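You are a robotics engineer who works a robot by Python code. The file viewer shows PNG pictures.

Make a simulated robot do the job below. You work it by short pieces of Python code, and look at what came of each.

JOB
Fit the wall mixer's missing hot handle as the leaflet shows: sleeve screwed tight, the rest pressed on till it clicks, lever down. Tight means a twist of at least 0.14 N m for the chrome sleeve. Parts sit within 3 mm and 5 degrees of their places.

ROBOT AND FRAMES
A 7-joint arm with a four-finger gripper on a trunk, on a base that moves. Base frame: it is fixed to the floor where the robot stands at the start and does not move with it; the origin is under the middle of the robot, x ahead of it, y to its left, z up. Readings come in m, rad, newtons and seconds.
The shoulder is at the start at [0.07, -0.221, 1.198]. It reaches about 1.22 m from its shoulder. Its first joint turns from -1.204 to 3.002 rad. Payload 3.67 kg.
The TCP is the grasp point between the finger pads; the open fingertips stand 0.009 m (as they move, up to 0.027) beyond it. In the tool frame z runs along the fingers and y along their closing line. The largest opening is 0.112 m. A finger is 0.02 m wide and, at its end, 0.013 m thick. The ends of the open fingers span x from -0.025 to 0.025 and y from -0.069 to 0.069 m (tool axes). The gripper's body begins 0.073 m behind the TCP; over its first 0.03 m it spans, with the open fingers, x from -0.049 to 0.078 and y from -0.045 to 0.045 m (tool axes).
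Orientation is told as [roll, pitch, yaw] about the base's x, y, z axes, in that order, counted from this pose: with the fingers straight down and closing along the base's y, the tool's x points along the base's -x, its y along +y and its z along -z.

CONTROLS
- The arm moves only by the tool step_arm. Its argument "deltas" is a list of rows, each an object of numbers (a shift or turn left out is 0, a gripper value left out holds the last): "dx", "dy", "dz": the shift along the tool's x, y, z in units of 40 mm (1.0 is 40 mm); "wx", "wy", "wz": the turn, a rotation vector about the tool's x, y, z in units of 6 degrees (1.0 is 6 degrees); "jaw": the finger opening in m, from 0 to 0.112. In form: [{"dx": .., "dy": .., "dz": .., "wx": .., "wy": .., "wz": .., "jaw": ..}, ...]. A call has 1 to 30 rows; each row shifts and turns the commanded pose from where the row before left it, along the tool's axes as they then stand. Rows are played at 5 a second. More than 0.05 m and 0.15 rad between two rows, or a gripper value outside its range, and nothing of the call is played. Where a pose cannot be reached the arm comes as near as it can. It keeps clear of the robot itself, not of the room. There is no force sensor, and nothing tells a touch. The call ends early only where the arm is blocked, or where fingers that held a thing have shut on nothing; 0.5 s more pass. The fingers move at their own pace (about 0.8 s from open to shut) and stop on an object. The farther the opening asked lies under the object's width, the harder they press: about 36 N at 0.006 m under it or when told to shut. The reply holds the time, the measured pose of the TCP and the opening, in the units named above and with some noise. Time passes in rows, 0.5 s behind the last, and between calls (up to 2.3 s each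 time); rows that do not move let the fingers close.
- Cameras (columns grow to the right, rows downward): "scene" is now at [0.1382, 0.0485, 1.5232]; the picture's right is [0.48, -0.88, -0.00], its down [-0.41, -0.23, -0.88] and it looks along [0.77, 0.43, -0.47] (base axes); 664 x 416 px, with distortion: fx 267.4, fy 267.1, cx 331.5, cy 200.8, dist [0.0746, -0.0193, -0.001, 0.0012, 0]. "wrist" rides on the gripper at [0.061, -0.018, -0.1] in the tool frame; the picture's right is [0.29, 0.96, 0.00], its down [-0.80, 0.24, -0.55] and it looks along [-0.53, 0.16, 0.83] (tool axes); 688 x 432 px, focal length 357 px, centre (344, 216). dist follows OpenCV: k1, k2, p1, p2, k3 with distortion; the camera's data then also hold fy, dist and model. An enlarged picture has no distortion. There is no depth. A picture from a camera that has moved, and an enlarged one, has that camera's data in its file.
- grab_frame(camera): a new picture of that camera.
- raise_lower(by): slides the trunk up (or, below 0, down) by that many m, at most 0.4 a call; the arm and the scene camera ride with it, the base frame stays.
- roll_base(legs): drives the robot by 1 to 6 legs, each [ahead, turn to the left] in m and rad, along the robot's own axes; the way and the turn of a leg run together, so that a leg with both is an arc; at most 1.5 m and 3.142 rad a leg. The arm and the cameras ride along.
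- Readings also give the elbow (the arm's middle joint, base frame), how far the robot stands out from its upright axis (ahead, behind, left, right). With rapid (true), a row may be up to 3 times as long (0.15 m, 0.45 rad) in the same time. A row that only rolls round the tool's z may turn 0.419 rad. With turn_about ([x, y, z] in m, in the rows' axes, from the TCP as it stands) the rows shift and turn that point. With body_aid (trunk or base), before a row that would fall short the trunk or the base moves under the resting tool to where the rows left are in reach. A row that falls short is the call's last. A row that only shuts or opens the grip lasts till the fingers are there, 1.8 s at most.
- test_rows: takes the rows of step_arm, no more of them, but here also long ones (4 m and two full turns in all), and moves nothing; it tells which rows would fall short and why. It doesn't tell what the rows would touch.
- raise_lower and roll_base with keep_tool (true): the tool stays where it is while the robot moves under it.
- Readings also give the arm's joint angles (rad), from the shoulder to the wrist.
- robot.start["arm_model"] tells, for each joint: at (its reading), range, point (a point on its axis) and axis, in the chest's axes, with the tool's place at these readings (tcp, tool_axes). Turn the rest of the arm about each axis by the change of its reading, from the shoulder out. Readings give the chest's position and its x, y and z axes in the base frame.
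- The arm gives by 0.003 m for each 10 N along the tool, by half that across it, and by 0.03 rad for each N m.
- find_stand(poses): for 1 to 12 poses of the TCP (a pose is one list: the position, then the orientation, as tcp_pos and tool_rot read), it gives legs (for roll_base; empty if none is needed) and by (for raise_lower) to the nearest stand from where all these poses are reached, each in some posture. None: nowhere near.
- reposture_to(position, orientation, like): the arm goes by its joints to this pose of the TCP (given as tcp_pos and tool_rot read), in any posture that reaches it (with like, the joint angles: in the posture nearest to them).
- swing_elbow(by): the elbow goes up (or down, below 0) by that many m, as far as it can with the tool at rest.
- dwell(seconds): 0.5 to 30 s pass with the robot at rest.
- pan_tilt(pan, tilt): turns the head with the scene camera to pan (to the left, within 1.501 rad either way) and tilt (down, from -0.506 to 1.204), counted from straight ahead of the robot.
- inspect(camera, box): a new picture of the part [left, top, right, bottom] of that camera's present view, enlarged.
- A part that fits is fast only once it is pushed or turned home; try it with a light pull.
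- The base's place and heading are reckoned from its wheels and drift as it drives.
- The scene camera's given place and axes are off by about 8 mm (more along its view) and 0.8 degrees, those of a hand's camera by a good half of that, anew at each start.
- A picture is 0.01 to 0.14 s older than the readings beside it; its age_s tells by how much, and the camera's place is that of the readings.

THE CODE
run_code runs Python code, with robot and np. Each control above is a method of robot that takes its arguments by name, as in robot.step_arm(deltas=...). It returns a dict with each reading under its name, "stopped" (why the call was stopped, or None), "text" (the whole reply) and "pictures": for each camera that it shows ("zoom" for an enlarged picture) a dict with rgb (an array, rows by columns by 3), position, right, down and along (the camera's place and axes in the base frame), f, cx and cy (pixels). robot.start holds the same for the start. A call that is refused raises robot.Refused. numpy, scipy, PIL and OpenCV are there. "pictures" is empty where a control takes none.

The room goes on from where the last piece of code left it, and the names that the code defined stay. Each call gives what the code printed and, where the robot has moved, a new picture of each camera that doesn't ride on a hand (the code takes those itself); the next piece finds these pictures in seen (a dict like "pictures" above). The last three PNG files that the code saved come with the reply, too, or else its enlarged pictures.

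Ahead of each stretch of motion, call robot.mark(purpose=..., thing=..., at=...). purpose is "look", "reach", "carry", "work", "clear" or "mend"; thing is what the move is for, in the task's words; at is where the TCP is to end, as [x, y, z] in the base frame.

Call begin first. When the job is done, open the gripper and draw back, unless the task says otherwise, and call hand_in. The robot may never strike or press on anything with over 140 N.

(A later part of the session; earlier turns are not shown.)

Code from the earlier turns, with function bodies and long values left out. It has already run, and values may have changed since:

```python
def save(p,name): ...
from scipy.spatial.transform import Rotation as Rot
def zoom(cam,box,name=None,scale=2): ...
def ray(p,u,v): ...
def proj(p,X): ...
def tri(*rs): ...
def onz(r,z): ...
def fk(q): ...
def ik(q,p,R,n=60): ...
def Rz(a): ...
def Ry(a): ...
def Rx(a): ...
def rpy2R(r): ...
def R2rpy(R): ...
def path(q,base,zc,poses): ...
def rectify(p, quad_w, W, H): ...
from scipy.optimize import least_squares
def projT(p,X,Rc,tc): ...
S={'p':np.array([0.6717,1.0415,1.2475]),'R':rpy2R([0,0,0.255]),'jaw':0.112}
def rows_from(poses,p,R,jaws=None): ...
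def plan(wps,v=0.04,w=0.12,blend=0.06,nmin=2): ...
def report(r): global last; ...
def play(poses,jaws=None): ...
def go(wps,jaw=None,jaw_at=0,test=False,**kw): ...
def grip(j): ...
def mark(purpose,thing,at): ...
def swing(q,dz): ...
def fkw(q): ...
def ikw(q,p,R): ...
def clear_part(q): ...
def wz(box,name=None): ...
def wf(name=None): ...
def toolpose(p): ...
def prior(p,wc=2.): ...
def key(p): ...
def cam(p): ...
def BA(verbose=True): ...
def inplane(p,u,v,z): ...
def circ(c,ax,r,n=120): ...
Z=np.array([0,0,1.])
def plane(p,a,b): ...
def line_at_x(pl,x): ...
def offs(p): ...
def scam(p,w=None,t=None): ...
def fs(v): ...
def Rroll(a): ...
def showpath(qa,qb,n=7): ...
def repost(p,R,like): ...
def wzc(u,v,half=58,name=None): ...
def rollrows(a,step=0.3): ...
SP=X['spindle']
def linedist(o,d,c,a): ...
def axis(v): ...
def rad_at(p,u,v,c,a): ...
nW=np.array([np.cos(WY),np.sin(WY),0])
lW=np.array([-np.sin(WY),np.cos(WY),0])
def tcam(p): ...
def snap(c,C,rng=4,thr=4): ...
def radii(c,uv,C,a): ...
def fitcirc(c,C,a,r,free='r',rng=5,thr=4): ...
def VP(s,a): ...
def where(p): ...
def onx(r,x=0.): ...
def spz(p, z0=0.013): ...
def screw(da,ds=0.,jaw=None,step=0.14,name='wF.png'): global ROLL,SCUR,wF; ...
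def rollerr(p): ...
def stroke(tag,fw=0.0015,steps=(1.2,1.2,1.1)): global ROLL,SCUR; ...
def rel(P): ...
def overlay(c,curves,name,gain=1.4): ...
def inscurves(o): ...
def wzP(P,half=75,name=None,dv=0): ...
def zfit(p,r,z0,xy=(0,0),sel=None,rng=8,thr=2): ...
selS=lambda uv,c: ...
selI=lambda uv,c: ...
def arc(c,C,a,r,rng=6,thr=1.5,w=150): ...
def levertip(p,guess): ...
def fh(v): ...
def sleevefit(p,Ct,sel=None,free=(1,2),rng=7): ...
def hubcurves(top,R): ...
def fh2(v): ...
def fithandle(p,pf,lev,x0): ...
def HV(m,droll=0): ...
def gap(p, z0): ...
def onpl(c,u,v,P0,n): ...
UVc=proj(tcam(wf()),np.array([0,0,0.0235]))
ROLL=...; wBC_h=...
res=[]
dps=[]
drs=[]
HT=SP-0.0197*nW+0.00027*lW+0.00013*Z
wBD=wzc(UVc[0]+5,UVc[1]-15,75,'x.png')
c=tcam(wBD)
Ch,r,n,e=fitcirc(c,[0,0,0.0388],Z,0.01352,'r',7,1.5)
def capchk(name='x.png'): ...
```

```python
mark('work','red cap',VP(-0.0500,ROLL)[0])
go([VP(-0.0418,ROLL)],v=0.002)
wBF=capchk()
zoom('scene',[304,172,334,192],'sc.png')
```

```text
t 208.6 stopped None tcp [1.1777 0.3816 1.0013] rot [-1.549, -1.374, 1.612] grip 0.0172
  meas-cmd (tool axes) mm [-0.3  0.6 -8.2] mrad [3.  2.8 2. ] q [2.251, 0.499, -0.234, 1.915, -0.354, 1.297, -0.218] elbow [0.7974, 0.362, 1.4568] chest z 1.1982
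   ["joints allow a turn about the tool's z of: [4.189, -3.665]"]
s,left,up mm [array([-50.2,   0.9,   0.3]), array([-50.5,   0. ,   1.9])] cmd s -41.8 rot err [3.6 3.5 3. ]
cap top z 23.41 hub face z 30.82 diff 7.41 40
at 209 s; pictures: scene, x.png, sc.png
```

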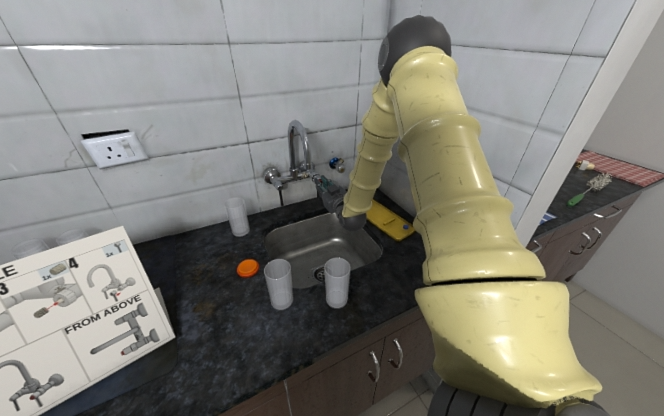

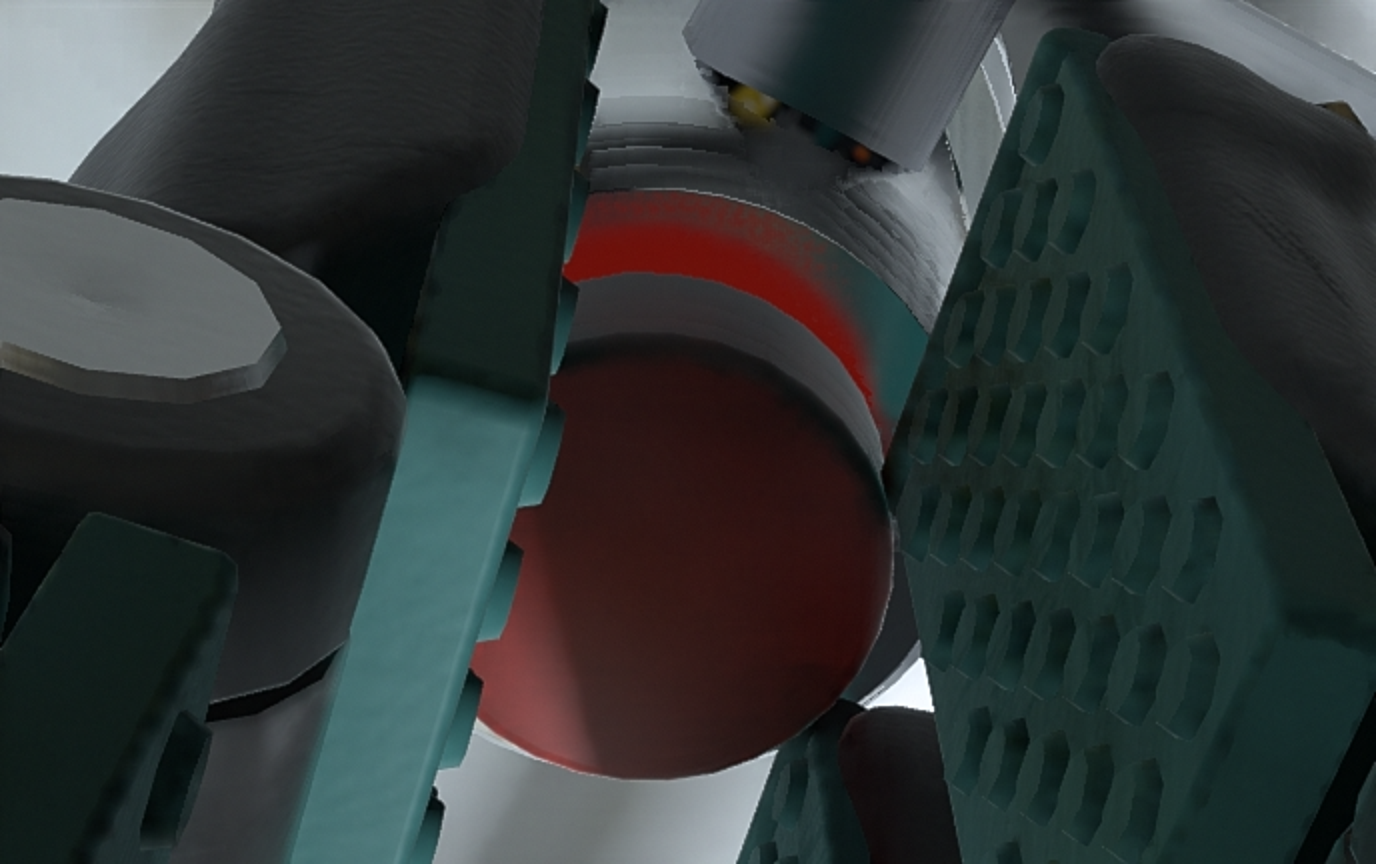

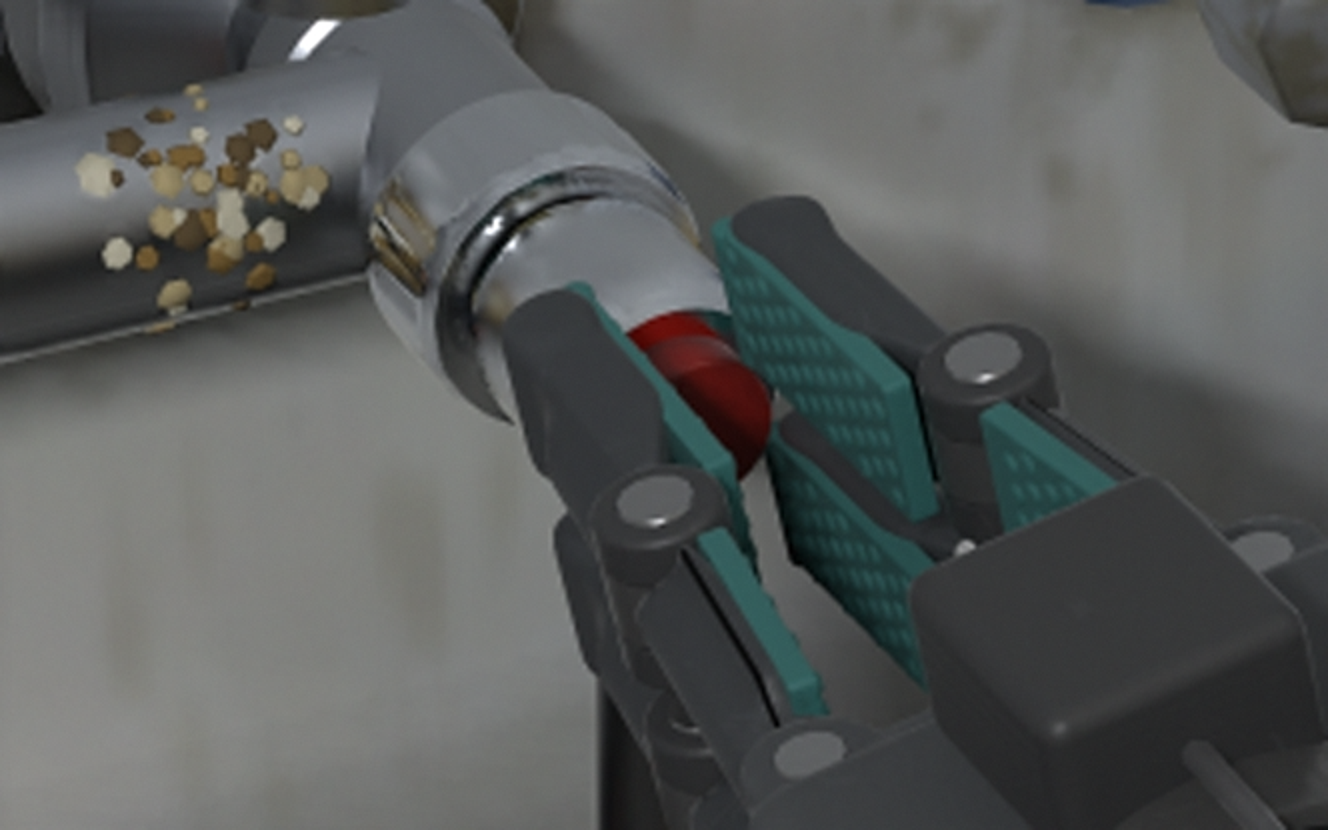

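```python
mark('work','red cap',VP(-0.0503,ROLL)[0])
go([VP(-0.0523,ROLL)],v=0.0025)
wBG=capchk()
zoom('scene',[304,172,334,192],'sc.png')
```

```text
t 210.2 stopped None tcp [1.1777 0.3819 1.0012] rot [-1.55, -1.376, 1.615] grip 0.0172
  meas-cmd (tool axes) mm [-0.3  0.9  2.4] mrad [1.1 2.2 4. ] q [2.255, 0.499, -0.236, 1.92, -0.356, 1.302, -0.22] elbow [0.7974, 0.3604, 1.4582] chest z 1.1976
   ["joints allow a turn about the tool's z of: [4.189, -3.665]"]
s,left,up mm [array([-50.1,   1.2,   0.2]), array([-50.5,   0.3,   1.8])] cmd s -52.3 rot err [2.5 2.8 3.8]
cap top z 23.19 hub face z 30.36 diff 7.17 40
at 210 s; pictures: scene, x.png, sc.png
```

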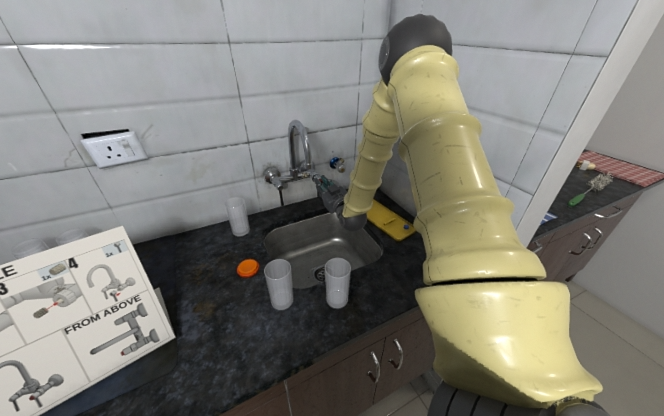

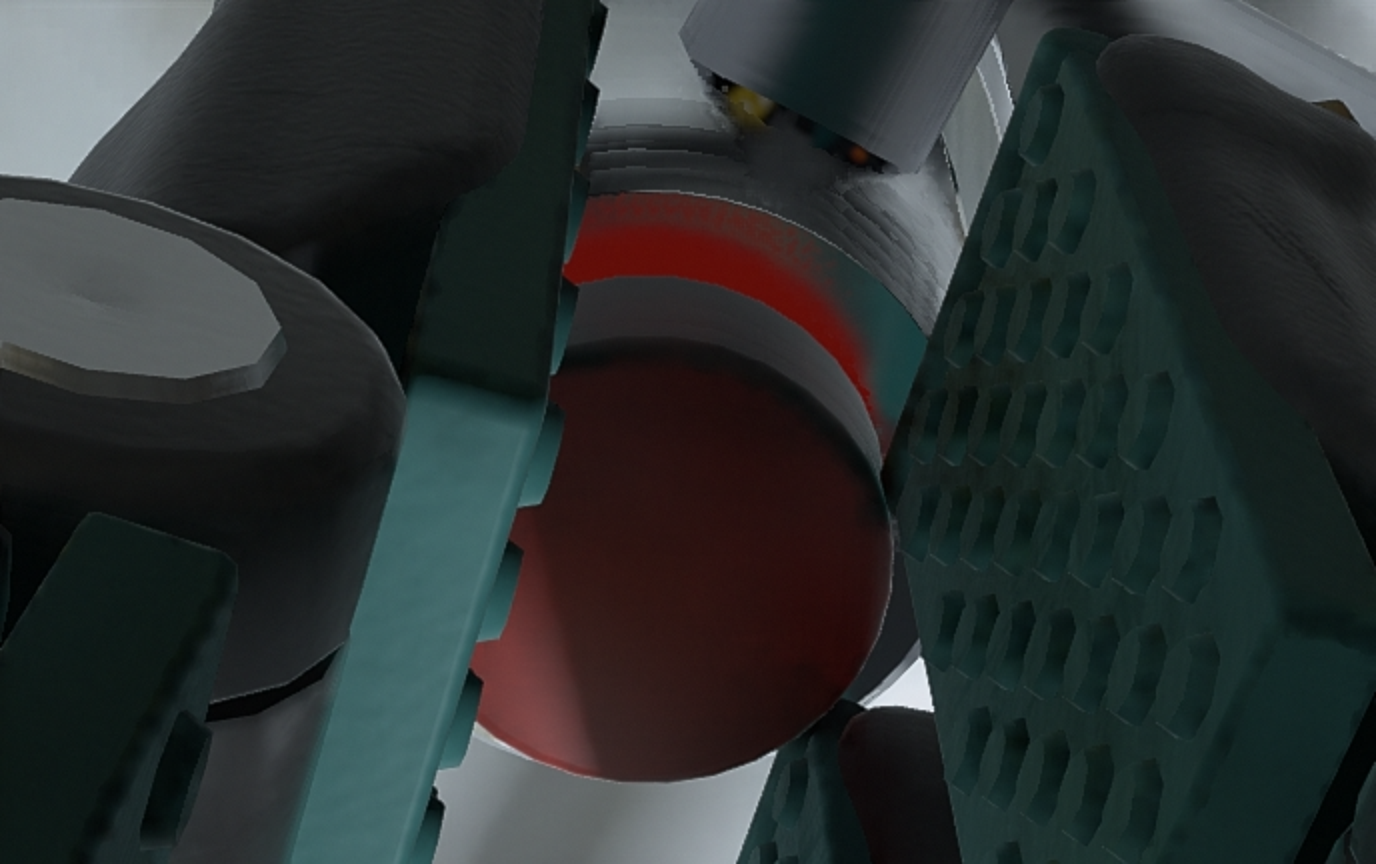

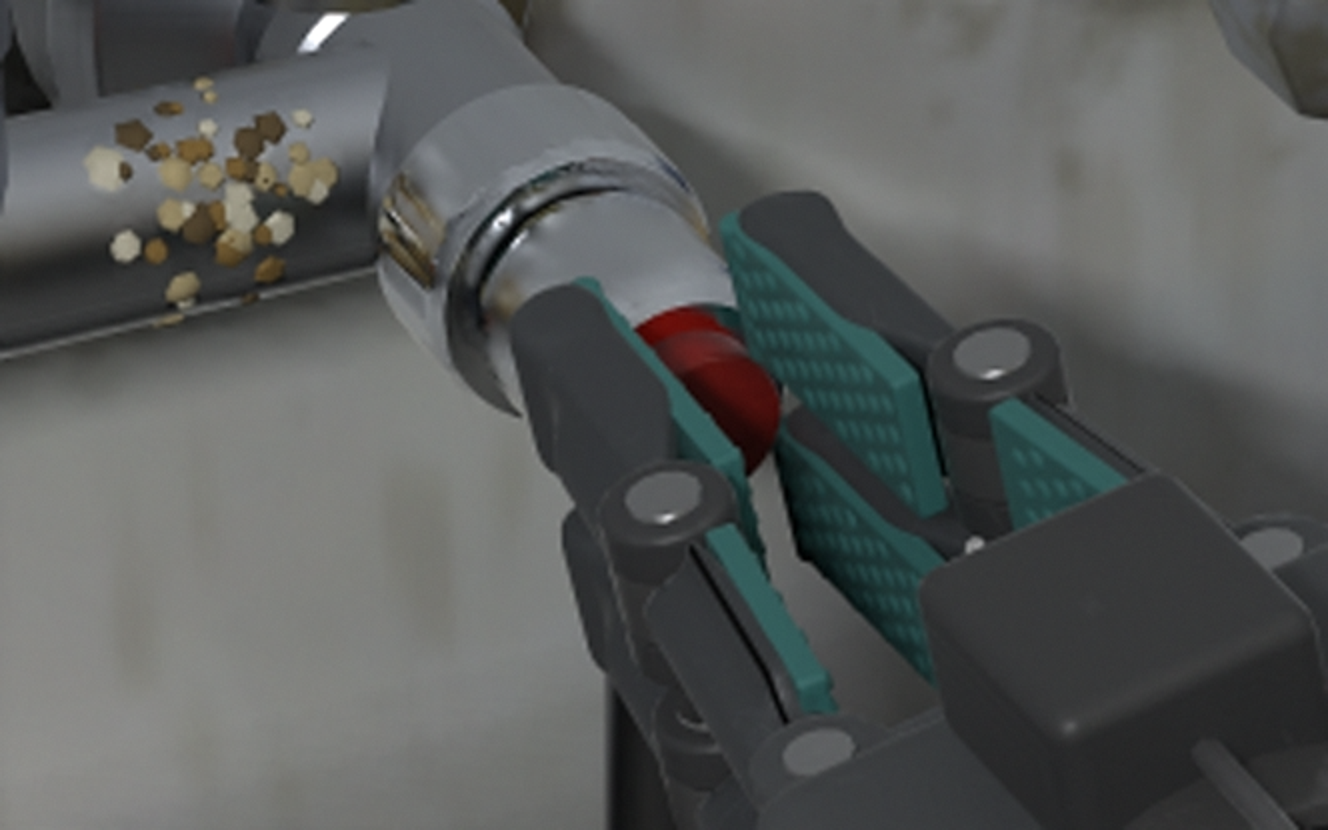

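```python
mark('clear','red cap',VP(-0.0500,ROLL)[0])
go([VP(-0.0500,ROLL)],v=0.003)
grip(0.045)
wBH=wzc(UVc[0]+5,UVc[1]-25,100,'x.png')
zoom('scene',[304,172,334,192],'sc.png')
```

```text
t 211.0 stopped None tcp [1.1778 0.3817 1.0012] rot [-1.548, -1.375, 1.614] grip 0.0172
  meas-cmd (tool axes) mm [-0.2  0.7  0.1] mrad [0.1 2.4 3. ] q [2.255, 0.499, -0.236, 1.918, -0.358, 1.3, -0.218] elbow [0.7974, 0.3604, 1.4582] chest z 1.1976
   ["joints allow a turn about the tool's z of: [4.189, -3.665]"]
t 211.5 stopped None tcp [1.1783 0.3821 1.0009] rot [-1.548, -1.375, 1.612] grip 0.0452
  meas-cmd (tool axes) mm [-0.   1.1  0.7] mrad [2.  2.8 3. ] q [2.255, 0.497, -0.236, 1.92, -0.356, 1.299, -0.218] elbow [0.7974, 0.3604, 1.4582] chest z 1.1983
   ["joints allow a turn about the tool's z of: [4.189, -3.665]"]
at 212 s; pictures: scene, x.png, sc.png
```

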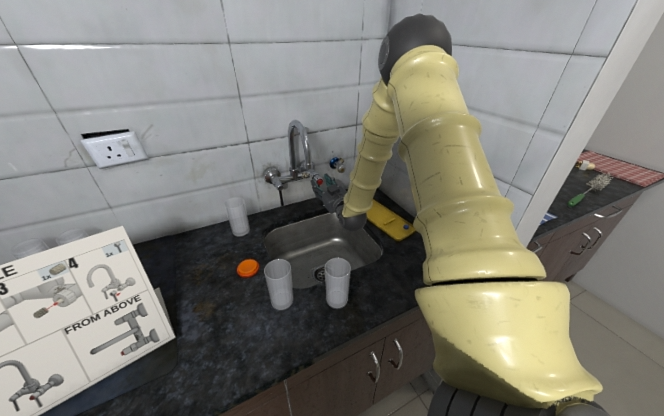

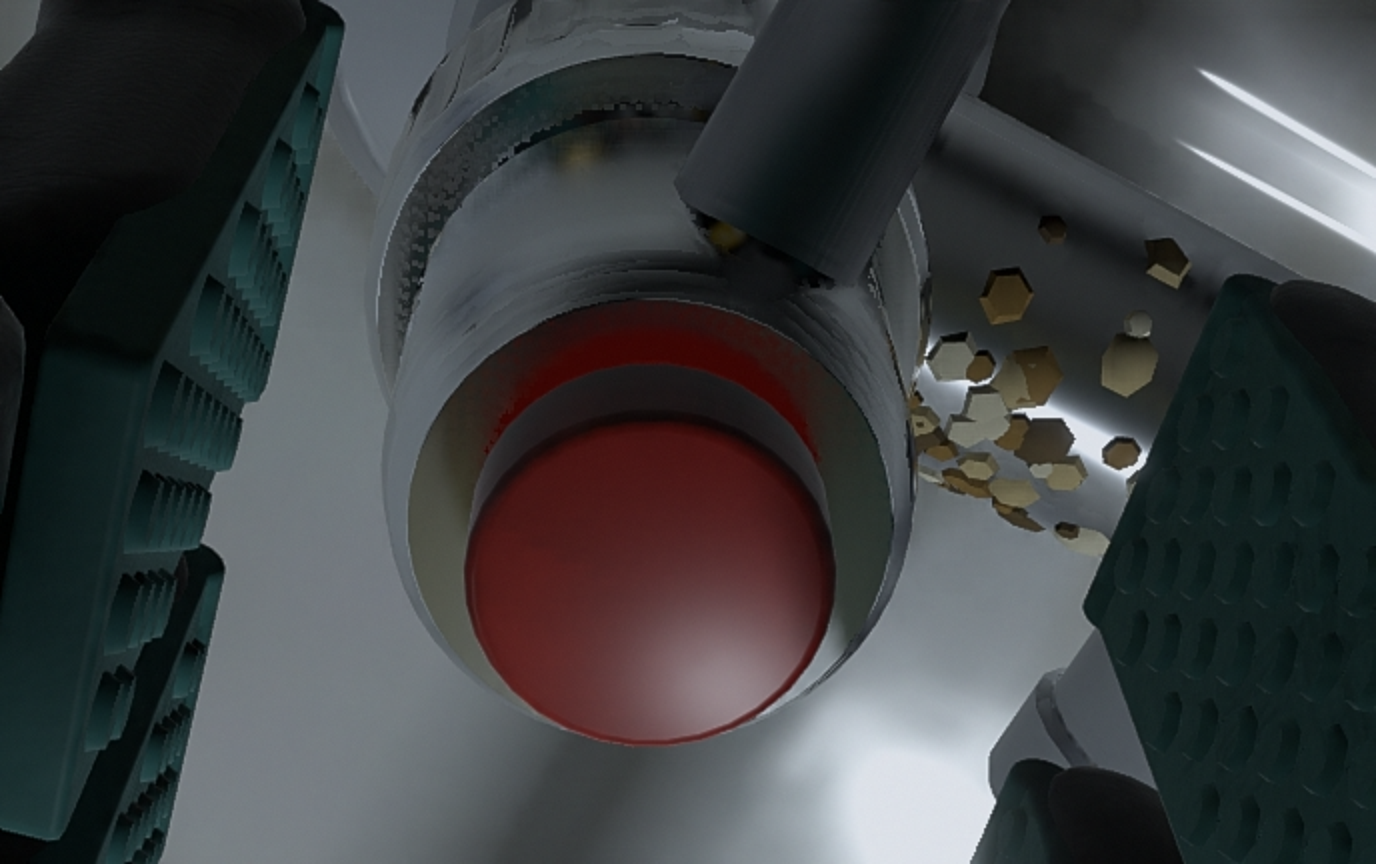

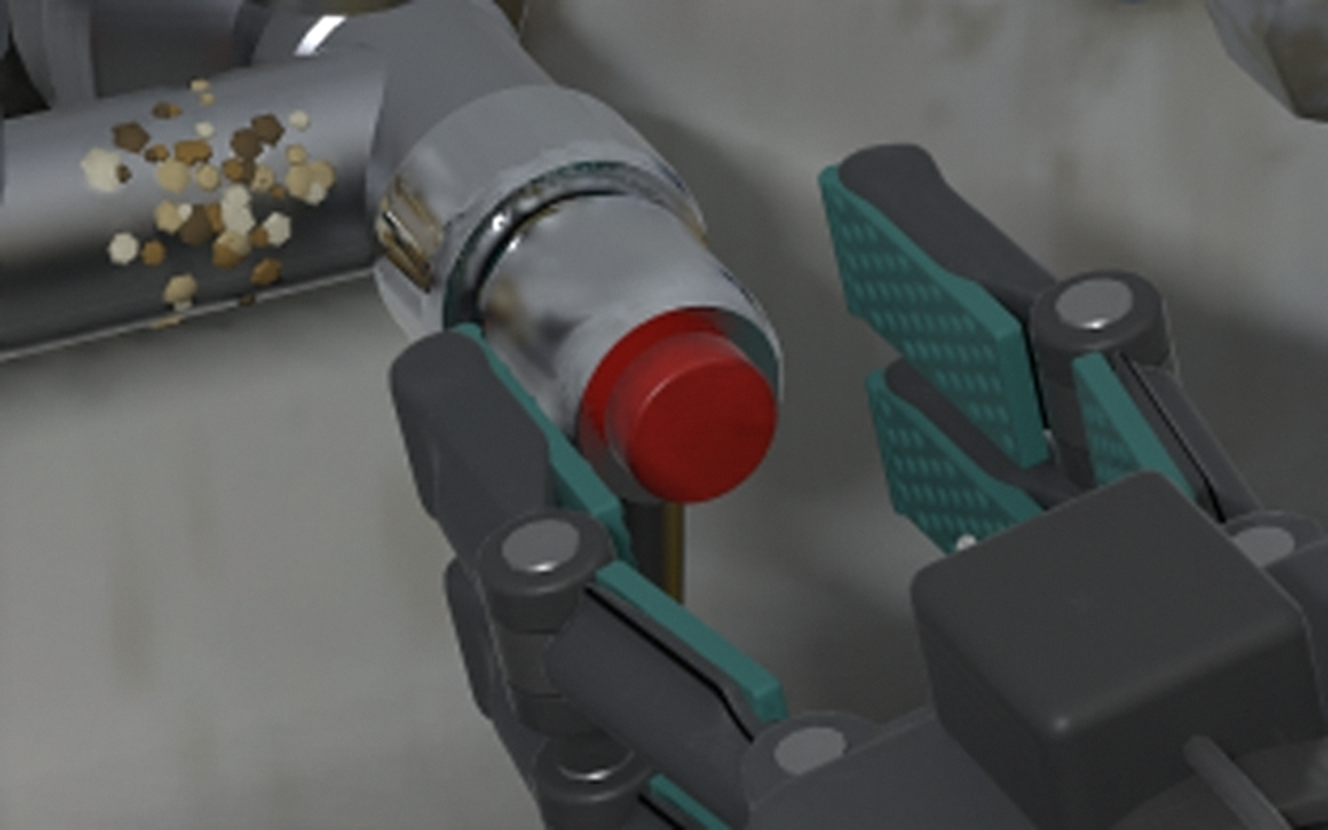

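```python
ps_=go([VP(-0.16,ROLL)],v=0.025,test=True)
mark('clear','red cap',VP(-0.16,ROLL)[0])
go([VP(-0.16,ROLL)],v=0.025,jaw=0.10,jaw_at=0.3)
wBI=wf('w.png')
wBI_h=wzP(HT,60,'x.png')
c=cam(wBI_h)
C1,r,n,e=fitcirc(c,HT,nW,0.0134,'r',6,2);print('hub',rel(C1),r,n,e)
C2,r,n,e=fitcirc(c,C1-0.007*nW,nW,0.0099,'r',3,2);print('cap',rel(C2),r,n,e)
C3,r,n,e=fitcirc(c,C1+0.031*nW,nW,0.0178,'r',3,2);print('sleeve',rel(C3),r,n,e)
sBI=zoom('scene',[255,150,350,210],'sc.png')
```

```text
7 rows: every row is in reach
t 213.4 stopped None tcp [1.0677 0.3748 1.0005] rot [-1.537, -1.375, 1.601] grip 0.0996
  meas-cmd (tool axes) mm [ 0.5  0.7 -0.2] mrad [1.8 4.9 3. ] q [2.332, 0.531, -0.323, 2.161, -0.414, 1.478, -0.269] elbow [0.772, 0.3354, 1.4776] chest z 1.1985
   ["joints allow a turn about the tool's z of: [4.189, -3.316]"]
hub [-19.7    0.55   0.6 ] 0.013490276648582874 120 0.03797314132165247
cap [-26.7    0.44   0.37] 0.009902855433711347 112 0.02492195557806439
sleeve [11.3   0.57  0.78] 0.017939771518829098 72 0.05944903484499803
at 213 s; pictures: scene, w.png, x.png, sc.png
```

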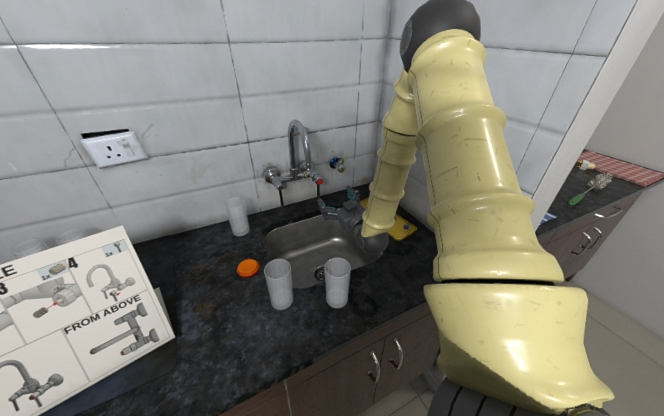

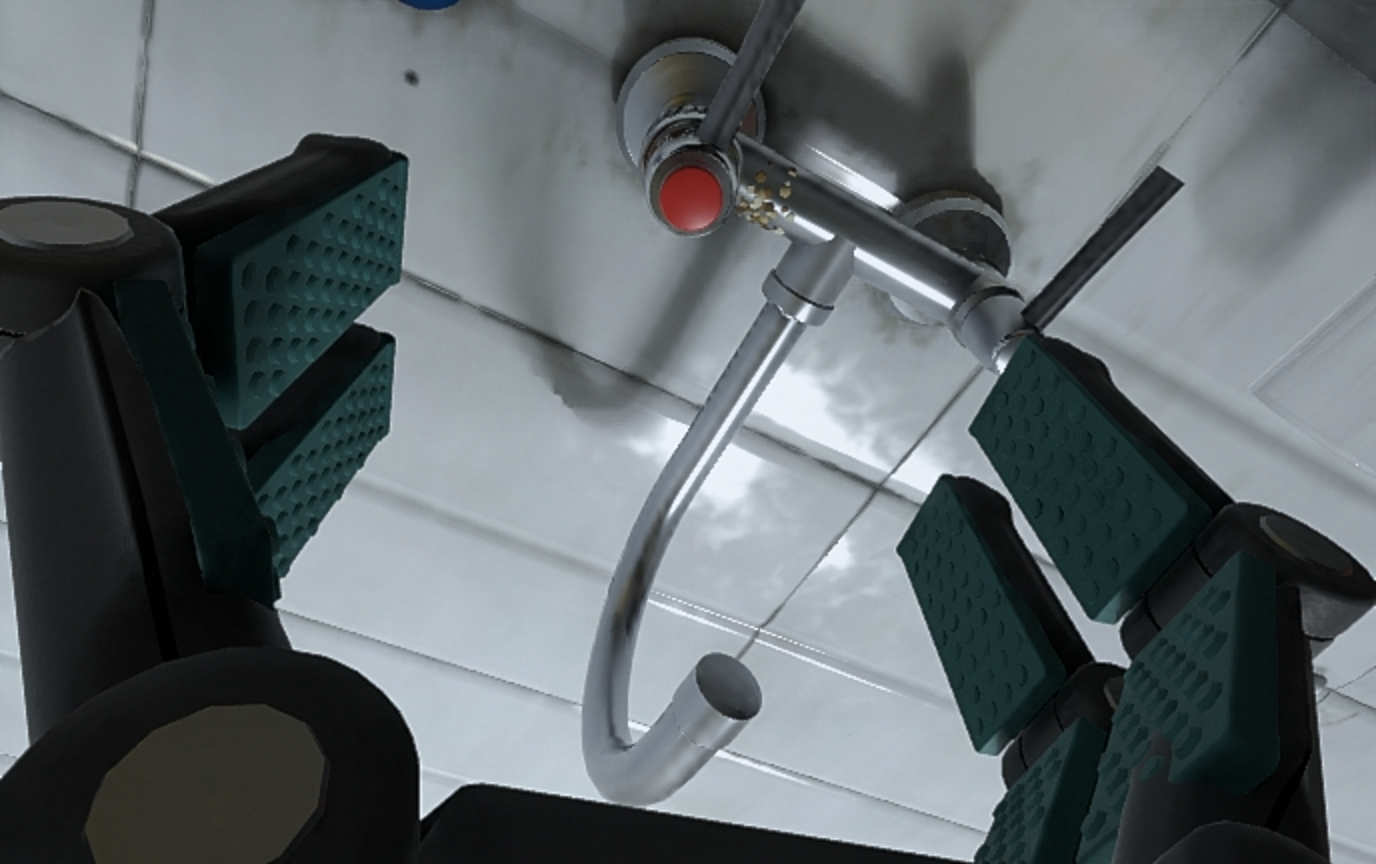

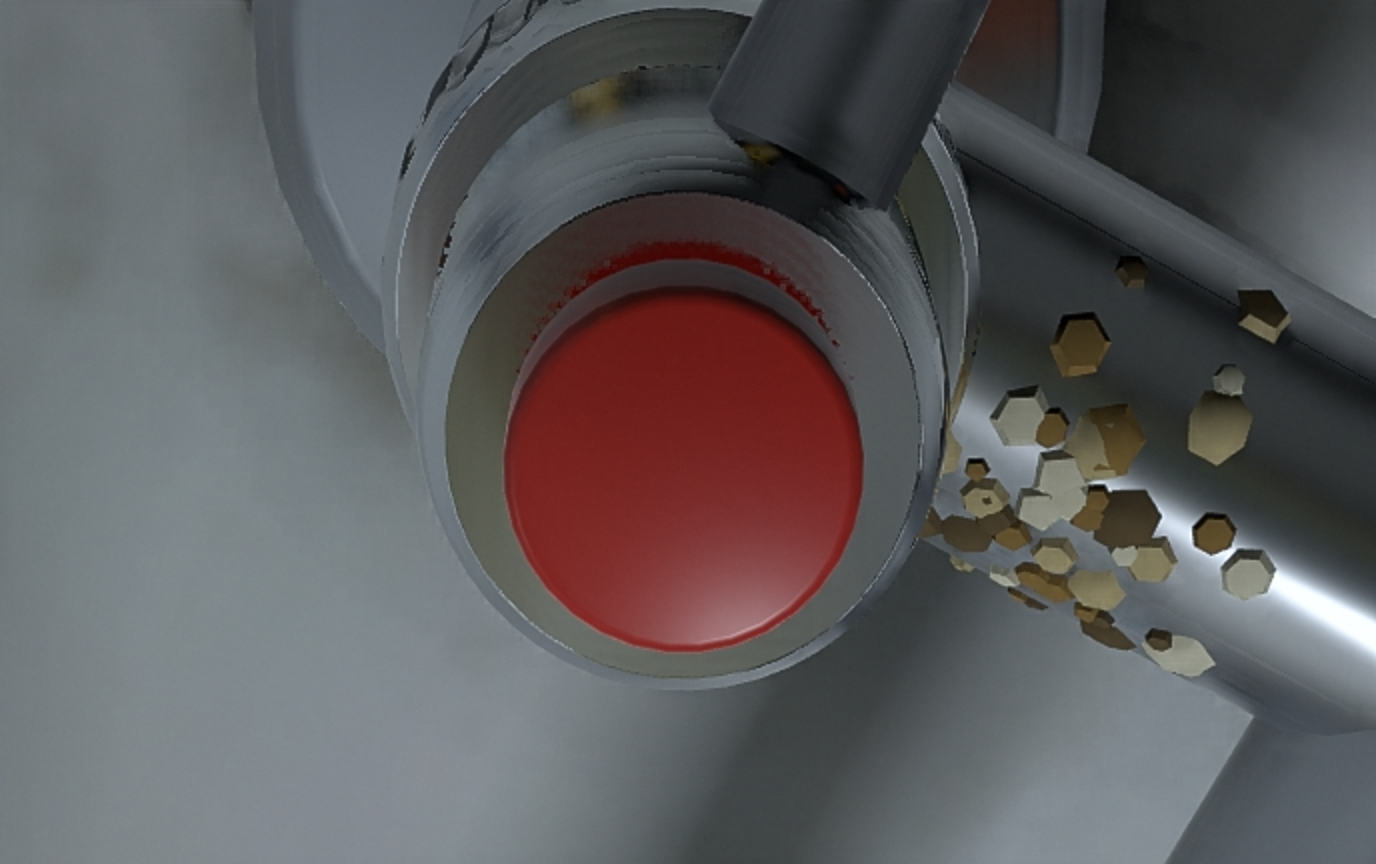

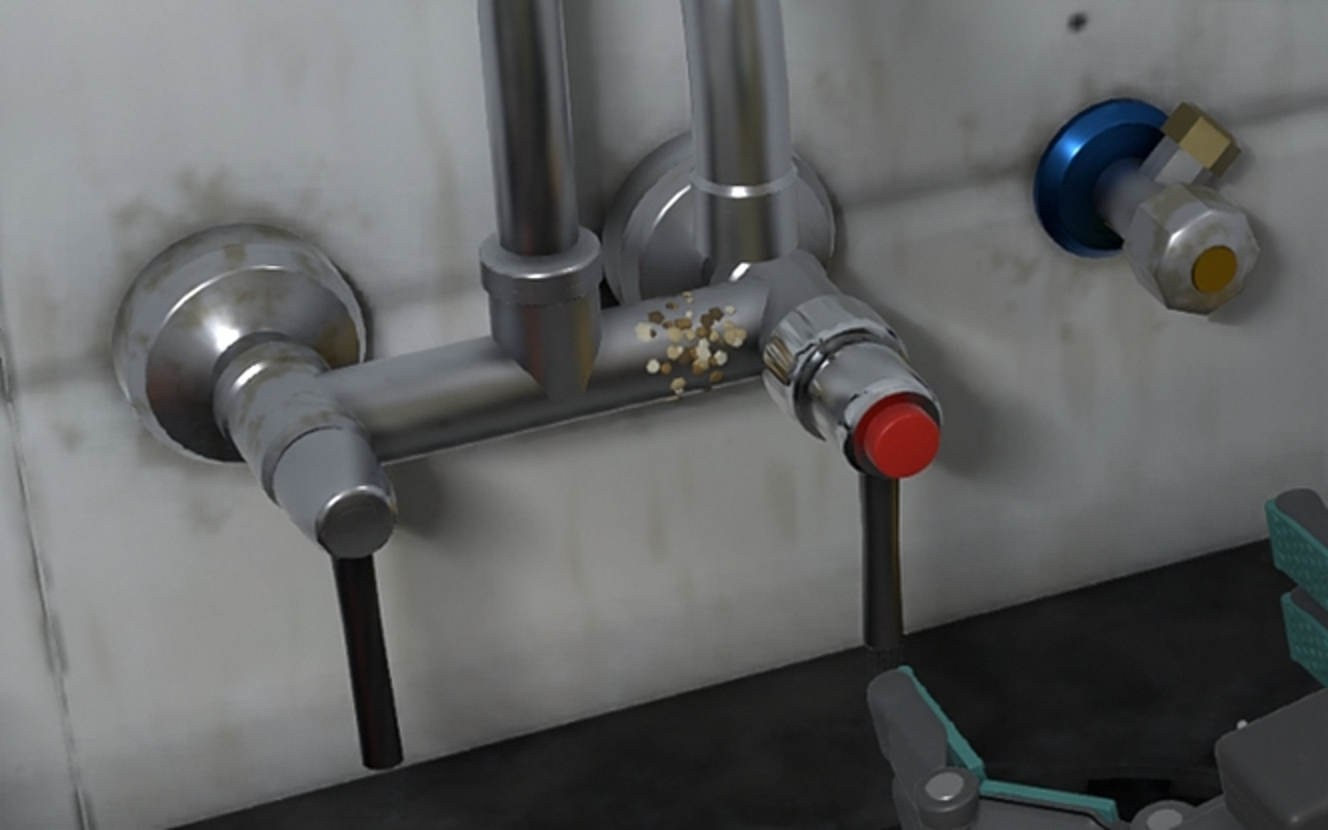

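```python
c=cam(wBI)
Cw,_,_,_=fitcirc(c,C1,nW,0.01349,'r',2,2)
P=onpl(c,782/2,2/2,Cw+0.011*nW,nW);d=P-Cw;print(rel(P),'lever angle deg',np.degrees(np.arctan2(d@lW,-d[2])))
cs_=scam(sBI)
a=onpl(cs_,879.5/2,480/2,Cw+0.011*nW,nW);b=onpl(cs_,883.5/2,643/2,Cw+0.011*nW,nW);d=b-a;print('scene lever',np.degrees(np.arctan2(d@lW,-d[2])))
zoom('scene',[200,150,450,320],'sc.png')
```

```text
[ -8.7    0.06 -58.3 ] lever angle deg -0.5857884935343328
scene lever 0.160148077081229
at 213 s; pictures: sc.png
```

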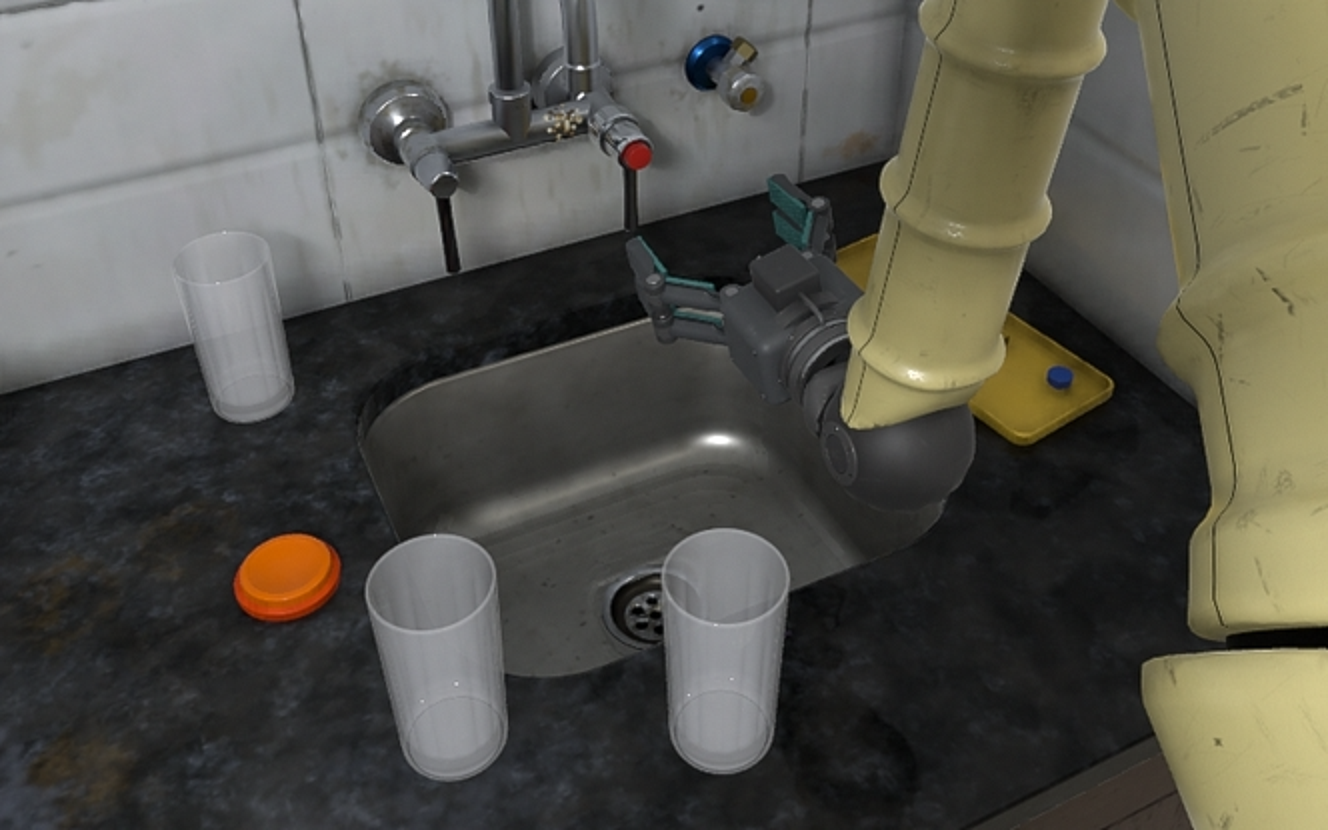

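Request:
hand_in()

```text
Handed in.
```

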